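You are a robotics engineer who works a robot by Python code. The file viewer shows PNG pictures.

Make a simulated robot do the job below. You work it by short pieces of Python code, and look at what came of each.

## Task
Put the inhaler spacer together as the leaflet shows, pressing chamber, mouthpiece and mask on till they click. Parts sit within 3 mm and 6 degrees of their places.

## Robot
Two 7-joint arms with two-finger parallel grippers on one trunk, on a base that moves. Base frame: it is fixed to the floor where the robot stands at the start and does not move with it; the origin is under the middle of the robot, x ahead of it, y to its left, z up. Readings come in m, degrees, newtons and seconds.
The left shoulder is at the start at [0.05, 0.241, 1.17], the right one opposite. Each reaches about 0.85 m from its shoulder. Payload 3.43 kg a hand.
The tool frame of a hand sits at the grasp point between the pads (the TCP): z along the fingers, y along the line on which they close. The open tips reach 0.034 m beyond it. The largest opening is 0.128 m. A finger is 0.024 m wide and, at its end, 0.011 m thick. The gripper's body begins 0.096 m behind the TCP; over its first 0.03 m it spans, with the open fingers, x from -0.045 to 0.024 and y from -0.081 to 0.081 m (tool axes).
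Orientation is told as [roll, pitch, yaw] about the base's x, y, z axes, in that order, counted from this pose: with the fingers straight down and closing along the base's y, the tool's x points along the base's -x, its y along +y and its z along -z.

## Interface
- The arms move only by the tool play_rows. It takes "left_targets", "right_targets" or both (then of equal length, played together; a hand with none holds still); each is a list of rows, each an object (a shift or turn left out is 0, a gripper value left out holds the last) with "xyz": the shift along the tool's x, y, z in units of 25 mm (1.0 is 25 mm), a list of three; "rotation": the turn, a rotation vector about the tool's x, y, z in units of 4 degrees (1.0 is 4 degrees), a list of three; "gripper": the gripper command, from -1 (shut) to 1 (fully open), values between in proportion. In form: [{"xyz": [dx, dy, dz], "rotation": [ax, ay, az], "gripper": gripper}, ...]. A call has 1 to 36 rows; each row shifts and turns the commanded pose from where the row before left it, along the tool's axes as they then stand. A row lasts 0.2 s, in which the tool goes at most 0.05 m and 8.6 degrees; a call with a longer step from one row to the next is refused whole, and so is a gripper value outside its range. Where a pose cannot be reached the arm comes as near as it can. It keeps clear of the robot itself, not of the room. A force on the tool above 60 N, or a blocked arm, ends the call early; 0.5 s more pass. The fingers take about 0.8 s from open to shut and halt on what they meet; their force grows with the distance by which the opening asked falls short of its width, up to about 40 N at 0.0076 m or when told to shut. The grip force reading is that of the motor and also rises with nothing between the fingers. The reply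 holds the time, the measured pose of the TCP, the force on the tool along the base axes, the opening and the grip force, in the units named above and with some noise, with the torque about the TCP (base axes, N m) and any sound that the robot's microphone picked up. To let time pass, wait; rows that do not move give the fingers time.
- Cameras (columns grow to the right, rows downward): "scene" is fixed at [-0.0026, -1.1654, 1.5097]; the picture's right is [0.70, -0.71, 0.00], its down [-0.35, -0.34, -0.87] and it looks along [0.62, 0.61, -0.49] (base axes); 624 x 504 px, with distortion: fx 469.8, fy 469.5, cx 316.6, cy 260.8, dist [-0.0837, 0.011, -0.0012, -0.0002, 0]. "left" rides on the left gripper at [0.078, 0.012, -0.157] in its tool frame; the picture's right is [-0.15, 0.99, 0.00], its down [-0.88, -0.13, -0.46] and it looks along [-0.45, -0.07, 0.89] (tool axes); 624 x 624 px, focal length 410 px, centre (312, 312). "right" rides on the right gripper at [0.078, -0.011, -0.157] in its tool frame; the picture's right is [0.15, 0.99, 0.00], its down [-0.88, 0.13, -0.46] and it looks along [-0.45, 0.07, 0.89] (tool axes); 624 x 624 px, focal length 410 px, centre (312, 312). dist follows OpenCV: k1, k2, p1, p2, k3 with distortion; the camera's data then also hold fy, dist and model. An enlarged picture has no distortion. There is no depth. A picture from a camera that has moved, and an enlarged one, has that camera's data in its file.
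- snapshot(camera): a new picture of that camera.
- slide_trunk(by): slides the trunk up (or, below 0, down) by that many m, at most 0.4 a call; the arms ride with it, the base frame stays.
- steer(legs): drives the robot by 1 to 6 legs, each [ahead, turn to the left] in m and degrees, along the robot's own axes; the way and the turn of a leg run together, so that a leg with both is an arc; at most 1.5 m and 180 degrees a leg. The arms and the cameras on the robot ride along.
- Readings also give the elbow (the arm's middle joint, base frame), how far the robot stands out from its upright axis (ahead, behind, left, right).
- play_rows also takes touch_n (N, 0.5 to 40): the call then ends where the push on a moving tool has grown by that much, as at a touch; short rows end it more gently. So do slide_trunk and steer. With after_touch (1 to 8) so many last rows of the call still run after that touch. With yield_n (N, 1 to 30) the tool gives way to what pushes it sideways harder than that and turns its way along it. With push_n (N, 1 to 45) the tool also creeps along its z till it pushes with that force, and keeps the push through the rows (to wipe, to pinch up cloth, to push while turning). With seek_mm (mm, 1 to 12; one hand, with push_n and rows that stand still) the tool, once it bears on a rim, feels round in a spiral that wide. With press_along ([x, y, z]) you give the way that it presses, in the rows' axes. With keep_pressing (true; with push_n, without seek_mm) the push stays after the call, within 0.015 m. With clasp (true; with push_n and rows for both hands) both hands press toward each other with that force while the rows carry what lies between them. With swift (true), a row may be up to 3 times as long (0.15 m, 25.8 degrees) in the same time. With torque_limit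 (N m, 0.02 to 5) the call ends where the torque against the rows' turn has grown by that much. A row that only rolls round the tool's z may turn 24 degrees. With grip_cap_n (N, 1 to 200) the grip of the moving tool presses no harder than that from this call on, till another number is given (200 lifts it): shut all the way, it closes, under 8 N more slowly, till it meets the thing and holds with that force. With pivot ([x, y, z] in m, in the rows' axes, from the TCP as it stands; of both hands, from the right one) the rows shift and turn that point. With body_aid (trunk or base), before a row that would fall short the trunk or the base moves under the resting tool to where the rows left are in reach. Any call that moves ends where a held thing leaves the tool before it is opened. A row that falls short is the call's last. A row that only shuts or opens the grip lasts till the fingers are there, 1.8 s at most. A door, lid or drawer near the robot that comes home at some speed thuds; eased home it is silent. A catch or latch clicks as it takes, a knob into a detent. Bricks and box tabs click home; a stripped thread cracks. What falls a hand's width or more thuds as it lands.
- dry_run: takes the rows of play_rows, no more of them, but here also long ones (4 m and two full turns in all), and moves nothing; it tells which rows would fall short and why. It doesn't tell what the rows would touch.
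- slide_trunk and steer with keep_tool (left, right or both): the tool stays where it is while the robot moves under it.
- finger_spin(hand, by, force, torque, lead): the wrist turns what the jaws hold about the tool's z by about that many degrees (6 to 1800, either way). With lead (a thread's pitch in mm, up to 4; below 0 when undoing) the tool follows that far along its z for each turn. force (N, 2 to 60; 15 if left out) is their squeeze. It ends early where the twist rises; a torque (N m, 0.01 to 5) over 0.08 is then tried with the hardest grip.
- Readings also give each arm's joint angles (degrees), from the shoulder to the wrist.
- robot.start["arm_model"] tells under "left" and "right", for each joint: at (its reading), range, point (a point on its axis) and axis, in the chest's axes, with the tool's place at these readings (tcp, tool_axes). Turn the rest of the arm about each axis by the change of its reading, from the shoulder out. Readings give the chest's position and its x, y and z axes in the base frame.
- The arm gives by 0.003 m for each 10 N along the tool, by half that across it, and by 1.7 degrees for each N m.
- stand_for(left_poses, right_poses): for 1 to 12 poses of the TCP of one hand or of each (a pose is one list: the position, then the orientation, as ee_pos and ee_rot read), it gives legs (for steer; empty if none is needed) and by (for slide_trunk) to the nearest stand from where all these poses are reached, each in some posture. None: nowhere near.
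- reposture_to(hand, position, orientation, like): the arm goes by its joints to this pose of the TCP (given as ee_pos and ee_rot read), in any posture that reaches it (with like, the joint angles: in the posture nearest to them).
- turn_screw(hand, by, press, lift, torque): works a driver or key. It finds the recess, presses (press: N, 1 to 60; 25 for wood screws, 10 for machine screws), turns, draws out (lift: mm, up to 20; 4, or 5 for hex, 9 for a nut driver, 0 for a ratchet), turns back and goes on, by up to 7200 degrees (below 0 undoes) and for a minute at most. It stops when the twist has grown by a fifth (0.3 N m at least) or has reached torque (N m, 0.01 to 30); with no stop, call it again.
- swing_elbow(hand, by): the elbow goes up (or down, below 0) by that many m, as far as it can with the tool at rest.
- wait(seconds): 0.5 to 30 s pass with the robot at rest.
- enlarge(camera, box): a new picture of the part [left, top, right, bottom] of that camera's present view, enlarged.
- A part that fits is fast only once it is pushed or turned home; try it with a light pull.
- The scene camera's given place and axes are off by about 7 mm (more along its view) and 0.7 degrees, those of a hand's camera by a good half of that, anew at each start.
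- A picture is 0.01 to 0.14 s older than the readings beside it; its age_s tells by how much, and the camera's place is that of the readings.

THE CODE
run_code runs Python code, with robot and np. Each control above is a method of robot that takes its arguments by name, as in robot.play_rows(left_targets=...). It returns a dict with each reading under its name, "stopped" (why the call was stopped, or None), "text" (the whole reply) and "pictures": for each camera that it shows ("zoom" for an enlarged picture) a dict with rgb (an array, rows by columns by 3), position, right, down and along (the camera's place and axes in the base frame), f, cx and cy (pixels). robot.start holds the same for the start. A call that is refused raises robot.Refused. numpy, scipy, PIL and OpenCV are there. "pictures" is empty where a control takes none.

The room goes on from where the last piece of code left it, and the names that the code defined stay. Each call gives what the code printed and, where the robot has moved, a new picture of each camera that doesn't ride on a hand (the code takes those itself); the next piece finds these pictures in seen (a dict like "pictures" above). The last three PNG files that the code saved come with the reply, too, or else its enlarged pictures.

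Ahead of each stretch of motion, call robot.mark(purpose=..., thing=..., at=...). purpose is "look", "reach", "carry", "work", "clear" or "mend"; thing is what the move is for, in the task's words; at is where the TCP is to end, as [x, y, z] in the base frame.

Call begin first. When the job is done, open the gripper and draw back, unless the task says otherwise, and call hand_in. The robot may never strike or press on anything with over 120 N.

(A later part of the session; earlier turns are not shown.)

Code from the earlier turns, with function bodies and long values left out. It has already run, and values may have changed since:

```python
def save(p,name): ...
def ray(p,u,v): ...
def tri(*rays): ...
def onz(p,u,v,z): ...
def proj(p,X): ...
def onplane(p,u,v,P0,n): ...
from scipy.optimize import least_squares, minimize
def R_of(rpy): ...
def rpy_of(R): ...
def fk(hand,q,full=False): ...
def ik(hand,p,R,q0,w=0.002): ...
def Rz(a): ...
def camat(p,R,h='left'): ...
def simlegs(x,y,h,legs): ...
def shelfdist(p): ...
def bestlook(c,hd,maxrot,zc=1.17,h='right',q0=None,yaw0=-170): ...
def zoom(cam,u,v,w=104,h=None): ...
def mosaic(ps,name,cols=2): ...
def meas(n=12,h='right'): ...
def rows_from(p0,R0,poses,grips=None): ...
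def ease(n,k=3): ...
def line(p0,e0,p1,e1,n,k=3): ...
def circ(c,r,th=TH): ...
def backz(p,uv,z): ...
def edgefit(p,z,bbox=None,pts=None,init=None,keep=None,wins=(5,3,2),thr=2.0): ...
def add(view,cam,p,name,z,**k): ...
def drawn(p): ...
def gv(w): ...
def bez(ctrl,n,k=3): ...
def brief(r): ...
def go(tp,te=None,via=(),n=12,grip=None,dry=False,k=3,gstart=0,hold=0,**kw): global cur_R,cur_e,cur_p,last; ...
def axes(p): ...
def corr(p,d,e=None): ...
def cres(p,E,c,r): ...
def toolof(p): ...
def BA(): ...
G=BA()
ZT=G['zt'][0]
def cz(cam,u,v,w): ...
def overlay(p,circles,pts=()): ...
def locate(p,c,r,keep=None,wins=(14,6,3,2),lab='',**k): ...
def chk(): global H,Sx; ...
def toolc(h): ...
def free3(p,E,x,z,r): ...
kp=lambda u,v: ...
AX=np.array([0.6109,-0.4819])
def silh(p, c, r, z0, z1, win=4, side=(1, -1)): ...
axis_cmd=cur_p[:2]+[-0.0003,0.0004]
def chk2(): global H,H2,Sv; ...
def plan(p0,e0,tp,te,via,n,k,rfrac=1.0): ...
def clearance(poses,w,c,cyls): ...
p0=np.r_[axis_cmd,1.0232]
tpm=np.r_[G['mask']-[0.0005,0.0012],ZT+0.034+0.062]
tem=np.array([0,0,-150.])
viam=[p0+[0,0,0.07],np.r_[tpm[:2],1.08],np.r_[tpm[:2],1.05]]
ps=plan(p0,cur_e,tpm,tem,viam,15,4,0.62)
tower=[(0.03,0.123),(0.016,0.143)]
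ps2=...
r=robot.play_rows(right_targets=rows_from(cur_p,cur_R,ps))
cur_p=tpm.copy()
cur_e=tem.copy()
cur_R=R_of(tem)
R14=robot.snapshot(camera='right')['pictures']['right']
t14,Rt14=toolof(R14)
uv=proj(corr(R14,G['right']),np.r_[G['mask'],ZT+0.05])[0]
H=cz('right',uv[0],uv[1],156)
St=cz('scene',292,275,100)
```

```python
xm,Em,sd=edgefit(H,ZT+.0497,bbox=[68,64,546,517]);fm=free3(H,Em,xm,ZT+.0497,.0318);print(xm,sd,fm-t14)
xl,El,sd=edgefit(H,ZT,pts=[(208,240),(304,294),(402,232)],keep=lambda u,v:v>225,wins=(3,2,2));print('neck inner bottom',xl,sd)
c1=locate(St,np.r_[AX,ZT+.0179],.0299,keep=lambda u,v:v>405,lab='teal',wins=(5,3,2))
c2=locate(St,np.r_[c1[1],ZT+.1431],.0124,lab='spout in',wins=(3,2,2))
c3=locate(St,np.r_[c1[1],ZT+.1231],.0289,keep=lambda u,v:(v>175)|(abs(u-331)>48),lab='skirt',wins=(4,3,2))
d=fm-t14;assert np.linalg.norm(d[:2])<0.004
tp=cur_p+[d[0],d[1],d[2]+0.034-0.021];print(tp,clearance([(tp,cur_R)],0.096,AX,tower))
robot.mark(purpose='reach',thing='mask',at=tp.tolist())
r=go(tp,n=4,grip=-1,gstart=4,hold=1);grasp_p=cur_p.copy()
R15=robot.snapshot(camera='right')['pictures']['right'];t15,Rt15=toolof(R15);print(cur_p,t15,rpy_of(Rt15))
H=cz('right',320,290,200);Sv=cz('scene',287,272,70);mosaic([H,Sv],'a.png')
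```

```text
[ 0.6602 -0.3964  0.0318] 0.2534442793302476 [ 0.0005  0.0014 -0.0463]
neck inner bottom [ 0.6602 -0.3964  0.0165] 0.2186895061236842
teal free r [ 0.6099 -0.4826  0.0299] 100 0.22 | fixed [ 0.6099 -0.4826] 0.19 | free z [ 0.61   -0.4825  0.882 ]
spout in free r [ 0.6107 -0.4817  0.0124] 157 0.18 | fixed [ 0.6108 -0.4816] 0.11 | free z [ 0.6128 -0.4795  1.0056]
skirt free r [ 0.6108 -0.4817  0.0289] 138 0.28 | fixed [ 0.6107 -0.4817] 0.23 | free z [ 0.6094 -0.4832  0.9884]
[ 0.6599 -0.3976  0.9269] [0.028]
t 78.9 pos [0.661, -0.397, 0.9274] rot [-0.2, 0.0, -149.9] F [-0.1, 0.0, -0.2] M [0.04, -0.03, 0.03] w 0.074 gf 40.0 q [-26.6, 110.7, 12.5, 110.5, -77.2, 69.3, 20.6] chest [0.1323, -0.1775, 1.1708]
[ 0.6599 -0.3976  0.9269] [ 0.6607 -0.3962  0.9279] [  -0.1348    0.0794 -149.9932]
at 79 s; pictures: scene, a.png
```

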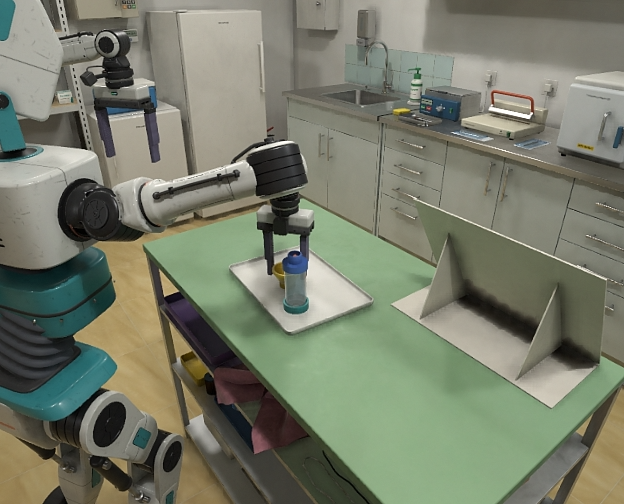

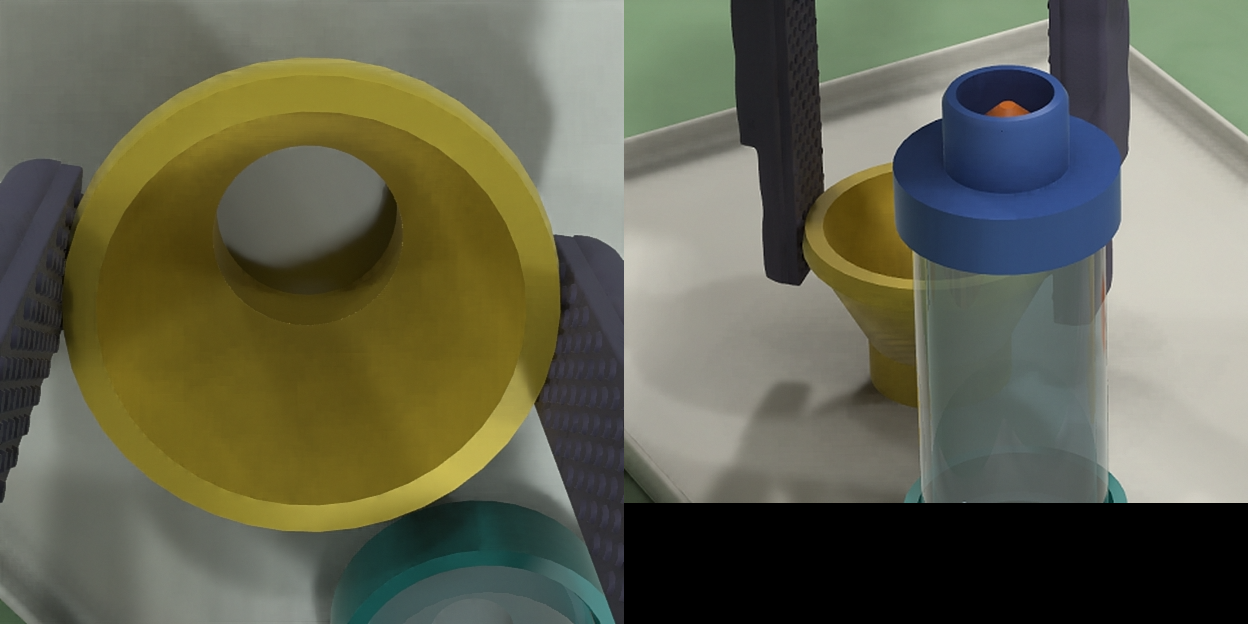

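```python
def maskinhand(H,t,Rt):
    xm,Em,sd=edgefit(H,t[2]-0.0135,bbox=[97,111,526,506],wins=(8,4,2));fm=free3(H,Em,xm,t[2]-0.0135,.0318)
    xl,El,sd2=edgefit(H,fm[2]-0.0497,pts=[(225,250),(307,295),(392,240)],keep=lambda u,v:v>235,wins=(6,3,2))
    nb=np.r_[least_squares(lambda y:cres(H,El,np.r_[y,fm[2]-.0497],.0165),xl[:2],x_scale=1e-3).x,fm[2]-.0497]
    print('rim',Rt.T@(fm-t),round(sd,2),'neck',Rt.T@(nb-t),round(sd2,2),len(El));return fm,nb,Em,El
fm,nb,Em,El=maskinhand(H,t15,Rt15)
AX=np.array([0.6101,-0.4824])
tp=np.r_[AX-[0.0003,0.0016]-(nb-t15)[:2],cur_p[2]+0.1435+0.005]
via=[cur_p+[0.0,0.0,0.15],cur_p+[0,0,0.19],tp+[0,0,0.05]]
Pp,_=bez([cur_p,*via,tp],18,5)
print([(round(p[2]-cur_p[2],3),round(float(np.linalg.norm(p[:2]-tp[:2])),3)) for p in Pp])
def maskclear(p):
    h=p[2]-cur_p[2];dd=np.linalg.norm(p[:2]-tp[:2])
    return min(np.hypot(max(dd-rm-r,0),max(h+zm-ht,0)) for rm,zm in[(.0206,0),(.0206,.014),(.028,.03),(.038,.043)] for r,ht in tower)
cl=np.array([maskclear(p) for p in Pp]);print(cl.round(3));assert cl[:-3].min()>0.015
txt=robot.dry_run(right_targets=rows_from(cur_p,cur_R,[(p,cur_R) for p in Pp]))['text'];print(txt);assert 'every row' in txt
robot.mark(purpose='carry',thing='mask',at=tp.tolist())
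r=go(tp,via=via,n=18,k=5)
R16=robot.snapshot(camera='right')['pictures']['right'];t16,Rt16=toolof(R16);print(cur_p,t16,rpy_of(Rt16))
H=cz('right',320,290,200);H2=cz('right',318,232,124);Sv=cz('scene',295,243,70);mosaic([H,H2,Sv],'a.png',3)
```

```text
rim [-0.0004 -0.      0.0131] 0.27 neck [-0.0004  0.0001  0.0628] 0.2 70
[(np.float64(0.003), 0.1), (np.float64(0.009), 0.1), (np.float64(0.02), 0.1), (np.float64(0.035), 0.1), (np.float64(0.053), 0.099), (np.float64(0.073), 0.099), (np.float64(0.092), 0.097), (np.float64(0.112), 0.095), (np.float64(0.131), 0.091), (np.float64(0.149), 0.083), (np.float64(0.165), 0.072), (np.float64(0.175), 0.055), (np.float64(0.179), 0.036), (np.float64(0.175), 0.018), (np.float64(0.167), 0.007), (np.float64(0.158), 0.001), (np.float64(0.151), 0.0), (np.float64(0.148), 0.0)]
[0.032 0.032 0.032 0.032 0.031 0.031 0.032 0.041 0.041 0.042 0.041 0.037
 0.036 0.032 0.024 0.015 0.008 0.005]
every row is in reach
t 82.8 pos [0.612, -0.4833, 1.0747] rot [-0.2, 0.0, -149.9] F [-0.6, 0.9, -0.4] M [0.01, -0.02, -0.03] w 0.074 gf 40.3 q [33.7, 111.3, -20.9, 111.8, -68.0, 96.3, 8.5] chest [0.1324, -0.1775, 1.1707]
[ 0.6101 -0.4839  1.0754] [ 0.6119 -0.4828  1.075 ] [  -0.0688    0.1415 -149.9872]
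at 83 s; pictures: scene, a.png
```

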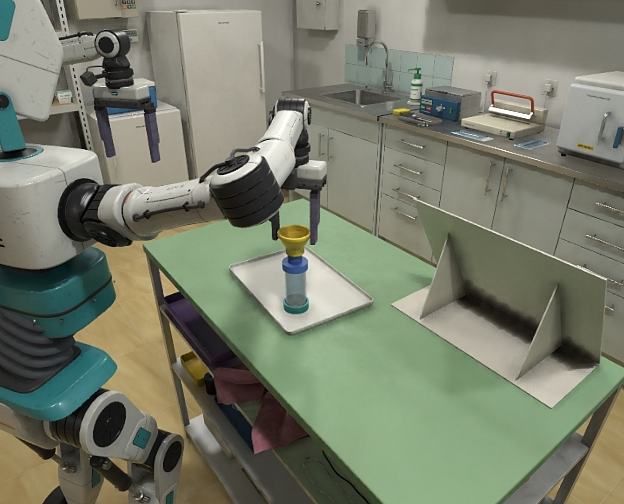

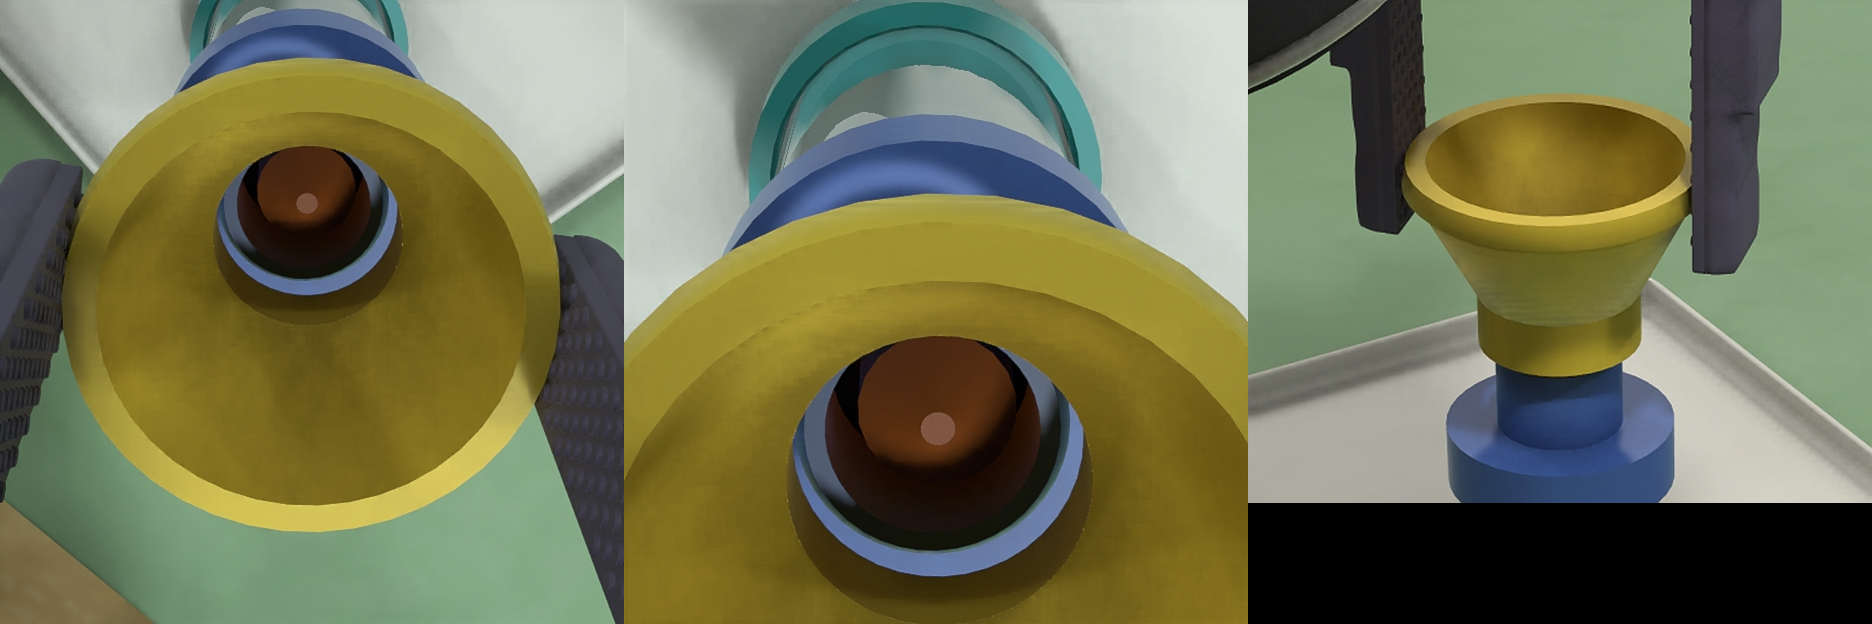

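```python
fm,nb,Em,El=maskinhand(H,t16,Rt16)
H3=cz('right',316,205,104)
a=locate(H3,np.r_[AX,ZT+.0179],.0299,keep=lambda u,v:v<320,lab='teal')
b=locate(H2,np.r_[a[2][:2],a[2][2]+.1053],.0289,keep=lambda u,v:v<225,lab='skirt',wins=(6,3,2))
print('neck',nb,'needed',a[2][:2]-nb[:2],b[1]-nb[:2],'gap',nb[2]-a[2][2]-0.1253)
zn=ZT+.0179+nb[2]-a[2][2]
cn=locate(Sv,np.r_[AX,zn],.0206,keep=lambda u,v:v>342,lab='S neck',wins=(6,3,2))
ck=locate(Sv,np.r_[AX,ZT+.1232],.0289,keep=lambda u,v:(v>410)|(abs(u-312)>68),lab='S skirt',wins=(5,3,2))
print('S needed',ck[1]-cn[1])
print('lateral neck',silh(Sv,AX,.0206,zn+.001,zn+.009)[:2],'spout',silh(Sv,AX,.016,ZT+.127,ZT+.138)[:2])
mosaic([overlay(H3,[],[a[3]]),overlay(H2,[],[b[3]]),overlay(Sv,[],[cn[3],ck[3]])],'a.png',3)
```

```text
rim [-0.0004 -0.      0.0131] 0.27 neck [-0.0005  0.0001  0.0628] 0.11 74
teal free r [ 0.6116 -0.4827  0.0299] 89 0.21 | fixed [ 0.6116 -0.4827] 0.26 | free z [ 0.6117 -0.4826  0.8825]
skirt free r [ 0.6112 -0.4827  0.029 ] 49 0.24 | fixed [ 0.6113 -0.4827] 0.27 | free z [ 0.6114 -0.4826  0.9886]
neck [ 0.6117 -0.483   1.0122] needed [-0.      0.0004] [-0.0004  0.0003] gap 0.004373563653288642
S neck free r [ 0.6099 -0.4832  0.0204] 81 0.23 | fixed [ 0.6101 -0.483 ] 0.26 | free z [ 0.6158 -0.4767  1.0069]
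S skirt free r [ 0.6104 -0.482   0.0289] 136 0.26 | fixed [ 0.6104 -0.482 ] 0.22 | free z [ 0.6093 -0.4833  0.9884]
S needed [0.0003 0.001 ]
lateral neck (np.float64(0.00040613980867796386), np.float64(0.020446259466267526)) spout (np.float64(-3.17237521229455e-05), np.float64(0.0159060558556145))
at 83 s; pictures: a.png
```

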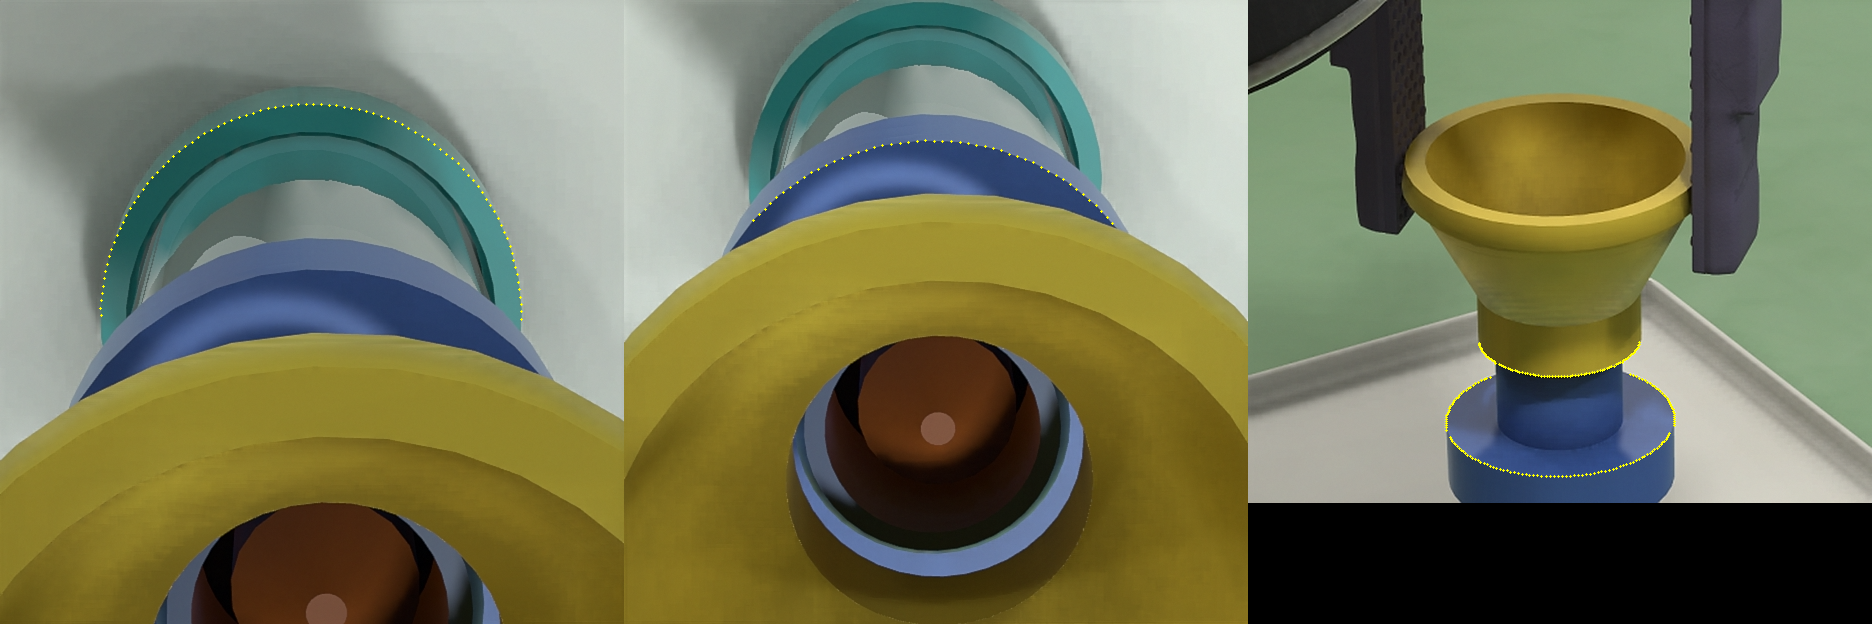

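```python
axis_cmd=cur_p[:2]+[-0.0004,0.0006];hover_z=cur_p[2];home_z=hover_z-0.0244
tp=np.r_[axis_cmd,hover_z-0.015]
robot.mark(purpose='work',thing='mask',at=[*axis_cmd.tolist(),float(home_z)])
r=go(tp,via=[np.r_[tp[:2],cur_p[2]],np.r_[tp[:2],cur_p[2]-0.001]],n=7,k=2,touch_n=4)
if not r['stopped']:
    r=go(np.r_[axis_cmd,home_z-0.007],n=9,k=2,touch_n=20)
def chk3():
    global H,H3,Sv
    Rr=robot.snapshot(camera='right')['pictures']['right'];t,Rt=toolof(Rr);print(cur_p,t,rpy_of(Rt))
    H=cz('right',320,290,200);H3=cz('right',316,205,104);Sv=cz('scene',295,272,120);mosaic([H,H3,Sv],'a.png',3)
    fm,nb,Em,El=maskinhand(H,t,Rt)
    a=locate(H3,np.r_[t[:2],t[2]-0.0628-0.1053],.0299,keep=lambda u,v:v<320,lab='teal');print('rim - teal',fm-a[2],'(home 0.155)')
chk3()
```

```text
t 84.4 pos [0.6105, -0.4821, 1.0603] rot [-0.2, 0.0, -149.9] F [0.0, -0.9, -1.3] M [-0.02, -0.02, 0.0] w 0.074 gf 39.8 q [34.5, 111.4, -23.9, 113.1, -68.8, 94.0, 8.7] chest [0.1323, -0.1775, 1.1707]
t 86.7 pos [0.6104, -0.4834, 1.0514] rot [0.0, 0.4, -150.0] F [0.8, 0.7, 15.1] M [0.06, 0.04, 0.01] w 0.074 gf 39.7 q [35.2, 111.7, -26.6, 114.0, -69.6, 91.7, 8.5] chest [0.13, -0.1756, 1.1711]
  >> heard: snap
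[ 0.6097 -0.4833  1.044 ] [ 0.6102 -0.4824  1.0513] [  -0.0002    0.4061 -150.0725]
rim [-0.0004 -0.      0.0131] 0.27 neck [-0.0014  0.0006  0.0628] 0.85 34
teal free r [ 0.6104 -0.4828  0.0298] 77 0.22 | fixed [ 0.6103 -0.4828] 0.34 | free z [ 0.6102 -0.4829  0.882 ]
rim - teal [-0.0003  0.0004  0.1561] (home 0.155)
at 87 s; pictures: scene, a.png
```

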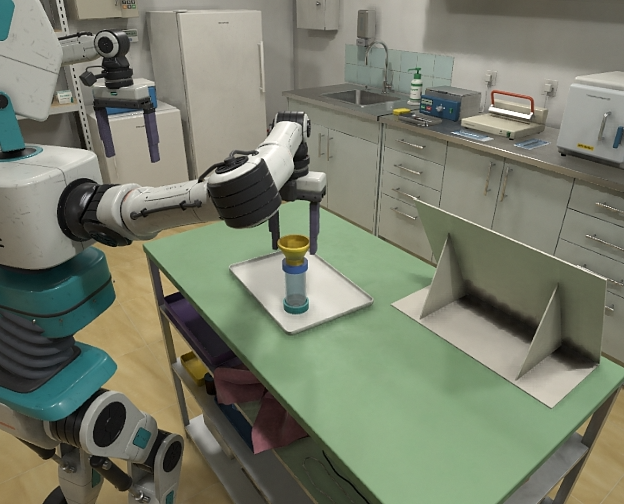

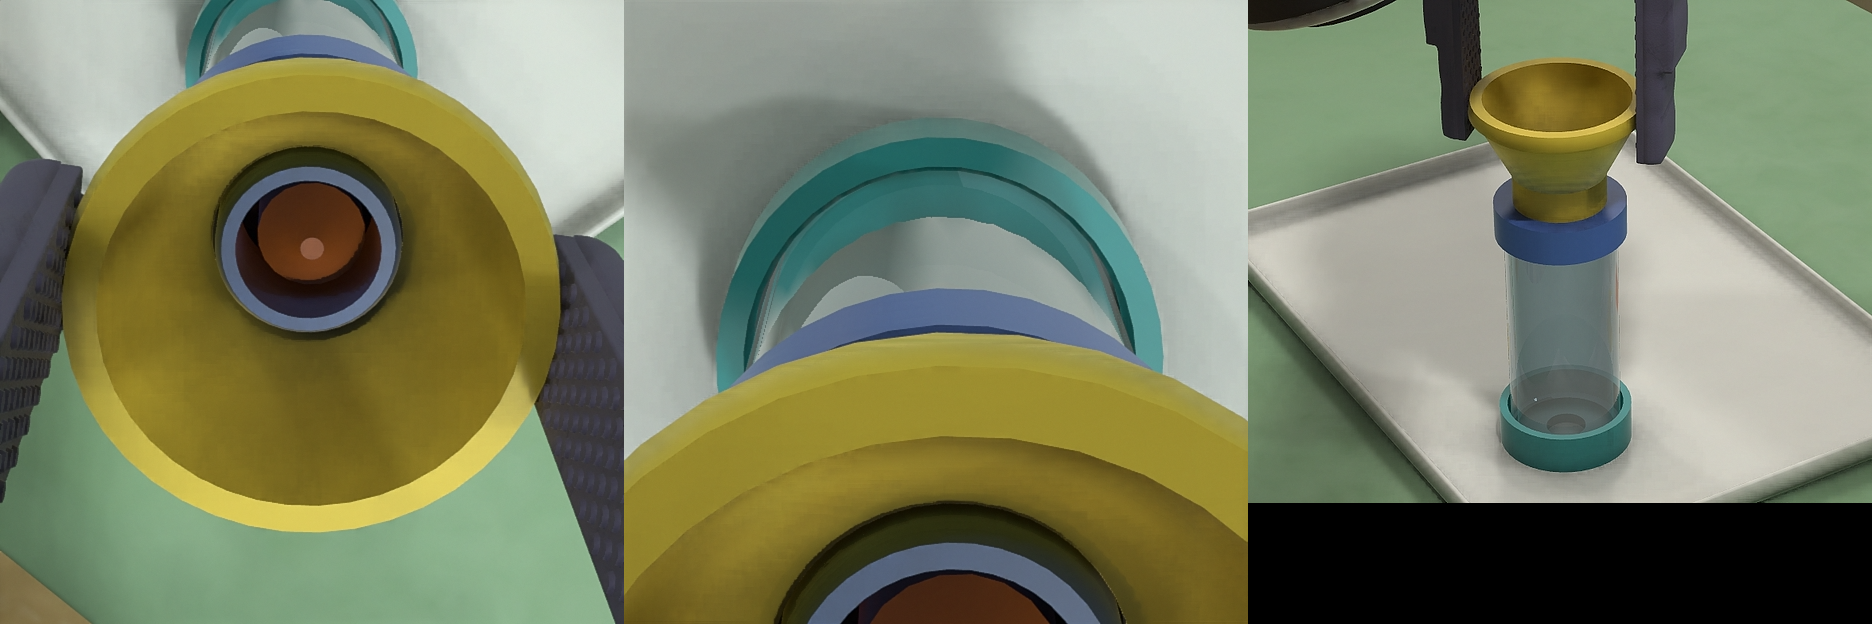

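```python
robot.mark(purpose='work',thing='mask',at=[*axis_cmd.tolist(),1.0555])
r=go(np.r_[axis_cmd,1.0555],n=4,k=2)
chk3()
```

```text
t 87.7 pos [0.6099, -0.4836, 1.0555] rot [-0.2, 0.1, -149.9] F [-0.9, 0.1, -1.7] M [-0.02, 0.0, 0.01] w 0.074 gf 40.5 q [34.9, 111.7, -25.4, 113.5, -69.1, 92.9, 8.4] chest [0.1328, -0.1772, 1.1715]
[ 0.6097 -0.4833  1.0555] [ 0.6112 -0.4829  1.0555] [  -0.1209    0.0629 -149.9722]
rim [-0.0004 -0.0001  0.0129] 0.31 neck [-0.001   0.0006  0.0626] 0.64 26
teal free r [ 0.6105 -0.4835  0.0298] 77 0.21 | fixed [ 0.6104 -0.4835] 0.35 | free z [ 0.6103 -0.4837  0.8861]
rim - teal [0.0006 0.0007 0.1565] (home 0.155)
at 88 s; pictures: scene, a.png
```

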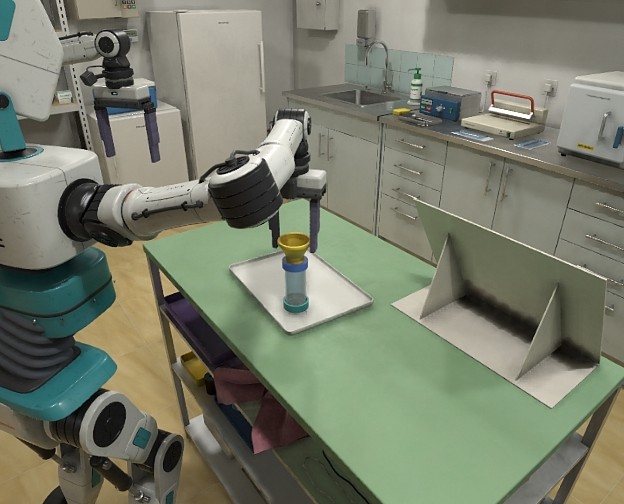

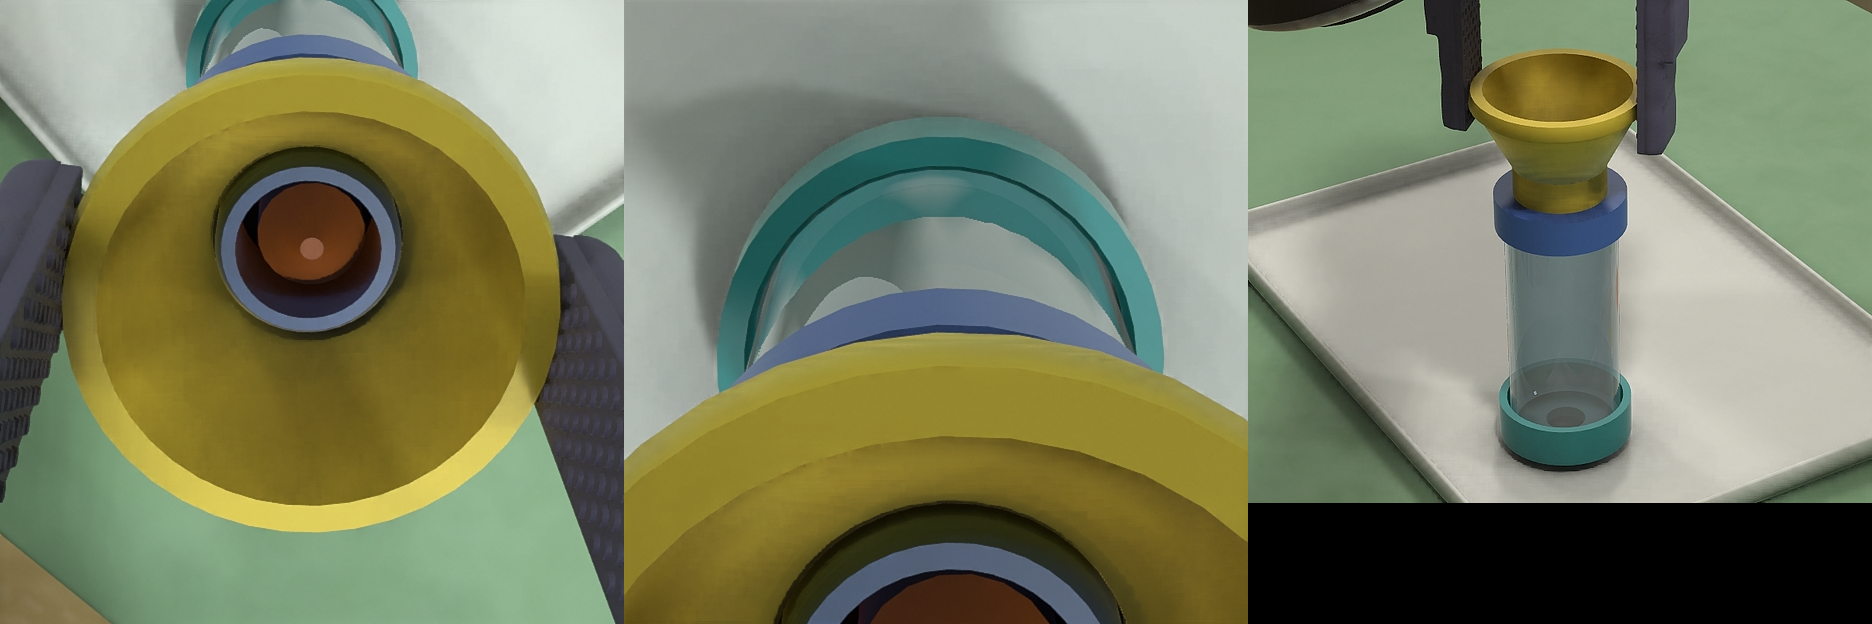

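```python
p0=np.r_[axis_cmd,1.0506];p1=p0+[0.02,0.01,0.13]
Pp,_=bez([p0,p0+[0,0,0.07],p1],8)
txt=robot.dry_run(right_targets=rows_from(cur_p,cur_R,[(p,cur_R) for p in [p0,*Pp]]))['text'];print(txt);assert 'every row' in txt
robot.mark(purpose='carry',thing='inhaler spacer',at=p0.tolist())
r=go(p0,n=3)
robot.mark(purpose='clear',thing='inhaler spacer',at=p1.tolist())
r=go(p0,n=1,grip=1.0)
r=go(p1,via=[p0+[0,0,0.07]],n=8)
Rr=robot.snapshot(camera='right')['pictures']['right'];t,Rt=toolof(Rr)
uv=proj(corr(Rr,G['right']),np.r_[AX,ZT+0.15])[0]
H=cz('right',uv[0],uv[1],140);Sv=cz('scene',295,274,110);Su=cz('scene',295,254,60);mosaic([H,Sv,Su],'a.png',3)
uvt=proj(Sv,np.r_[AX,ZT+.0179])[0]
c1=locate(Sv,np.r_[AX,ZT+.0179],.0299,keep=lambda u,v:v>uvt[1],lab='teal',wins=(4,3,2))
uvt=proj(Su,np.r_[AX,ZT+.1232])[0]
c2=locate(Su,np.r_[c1[1],ZT+.1235],.0289,keep=lambda u,v:v>uvt[1],lab='skirt',wins=(5,3,2))
c3=locate(Su,np.r_[c1[1],ZT+.1235],.0205,keep=lambda u,v:v>uvt[1],lab='neck',wins=(5,3,2))
c4=locate(Su,np.r_[c1[1],ZT+.1735],.0318,lab='mask rim',wins=(4,3,2))
h1=locate(H,np.r_[c1[1],ZT+.1735],.0318,lab='H mask rim',wins=(16,5,2))
h2=locate(H,np.r_[h1[1],ZT+.1435],.0124,lab='H spout',wins=(5,3,2))
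h3=locate(H,np.r_[h1[1]+[0.0003,-0.0008],ZT+.1405],.002,lab='H valve tip',wins=(5,3,2))
```

```text
every row is in reach
t 88.7 pos [0.6104, -0.4838, 1.0531] rot [-0.2, 0.1, -149.9] F [0.0, -0.1, -0.8] M [0.01, -0.03, 0.02] w 0.074 gf 39.8 q [35.0, 111.7, -26.3, 113.9, -69.4, 92.1, 8.4] chest [0.1328, -0.1771, 1.1716]
t 90.0 pos [0.6103, -0.4838, 1.0532] rot [-0.2, 0.1, -149.9] F [0.3, 0.4, 0.5] M [0.04, 0.0, -0.04] w 0.1278 gf 0.1 q [35.0, 111.7, -26.3, 113.9, -69.4, 92.1, 8.4] chest [0.1328, -0.1771, 1.1716]
  >> left_mean force: [0.19, 0.14, 0.06]
  >> right_mean force: [0.25, 0.1, 0.06]
t 92.1 pos [0.6304, -0.4723, 1.1812] rot [-0.2, 0.1, -149.9] F [0.2, 0.8, 0.8] M [0.0, -0.01, -0.01] w 0.1278 gf 0.1 q [12.8, 123.5, 3.2, 95.8, -54.7, 102.0, 2.1] chest [0.1328, -0.1771, 1.1712]
teal free r [ 0.609  -0.4837  0.03  ] 88 0.28 | fixed [ 0.6089 -0.4838] 0.27 | free z [ 0.6065 -0.4865  0.8847]
skirt free r [ 0.6095 -0.4833  0.029 ] 70 0.4 | fixed [ 0.6093 -0.4835] 0.38 | free z [ 0.6068 -0.4863  0.99  ]
neck free r [ 0.6094 -0.4833  0.0205] 92 0.2 | fixed [ 0.6095 -0.4833] 0.16 | free z [ 0.611  -0.4816  0.9863]
mask rim free r [ 0.6094 -0.4834  0.0319] 180 0.31 | fixed [ 0.6094 -0.4834] 0.2 | free z [ 0.6081 -0.4848  1.0387]
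H mask rim free r [ 0.609  -0.4834  0.0319] 180 0.2 | fixed [ 0.609  -0.4834] 0.2 | free z [ 0.6092 -0.4832  1.0384]
H spout free r [ 0.609  -0.4834  0.0124] 180 0.12 | fixed [ 0.609  -0.4834] 0.12 | free z [ 0.6088 -0.4835  1.0068]
H valve tip free r [ 0.6089 -0.4843  0.002 ] 180 0.13 | fixed [ 0.6089 -0.4843] 0.13 | free z [ 0.6089 -0.4843  1.0048]
at 92 s; pictures: scene, a.png
```

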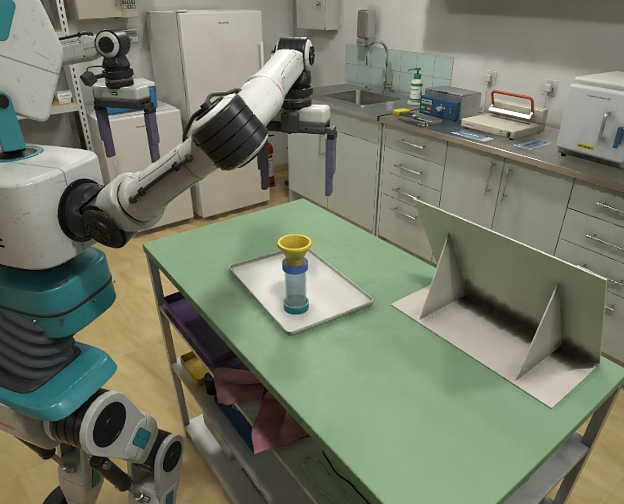

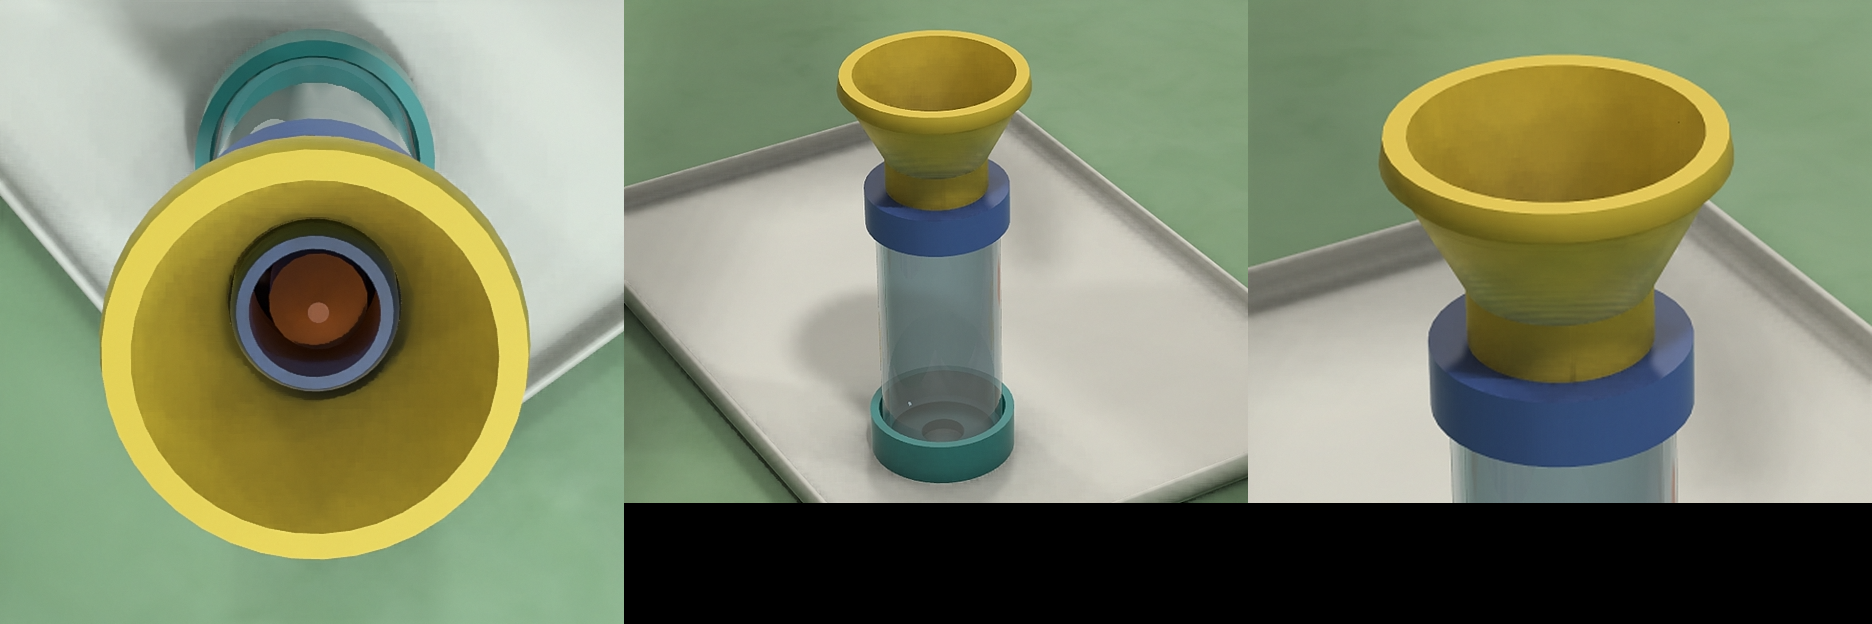

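Request:
hand_in()

```text
Handed in.
```

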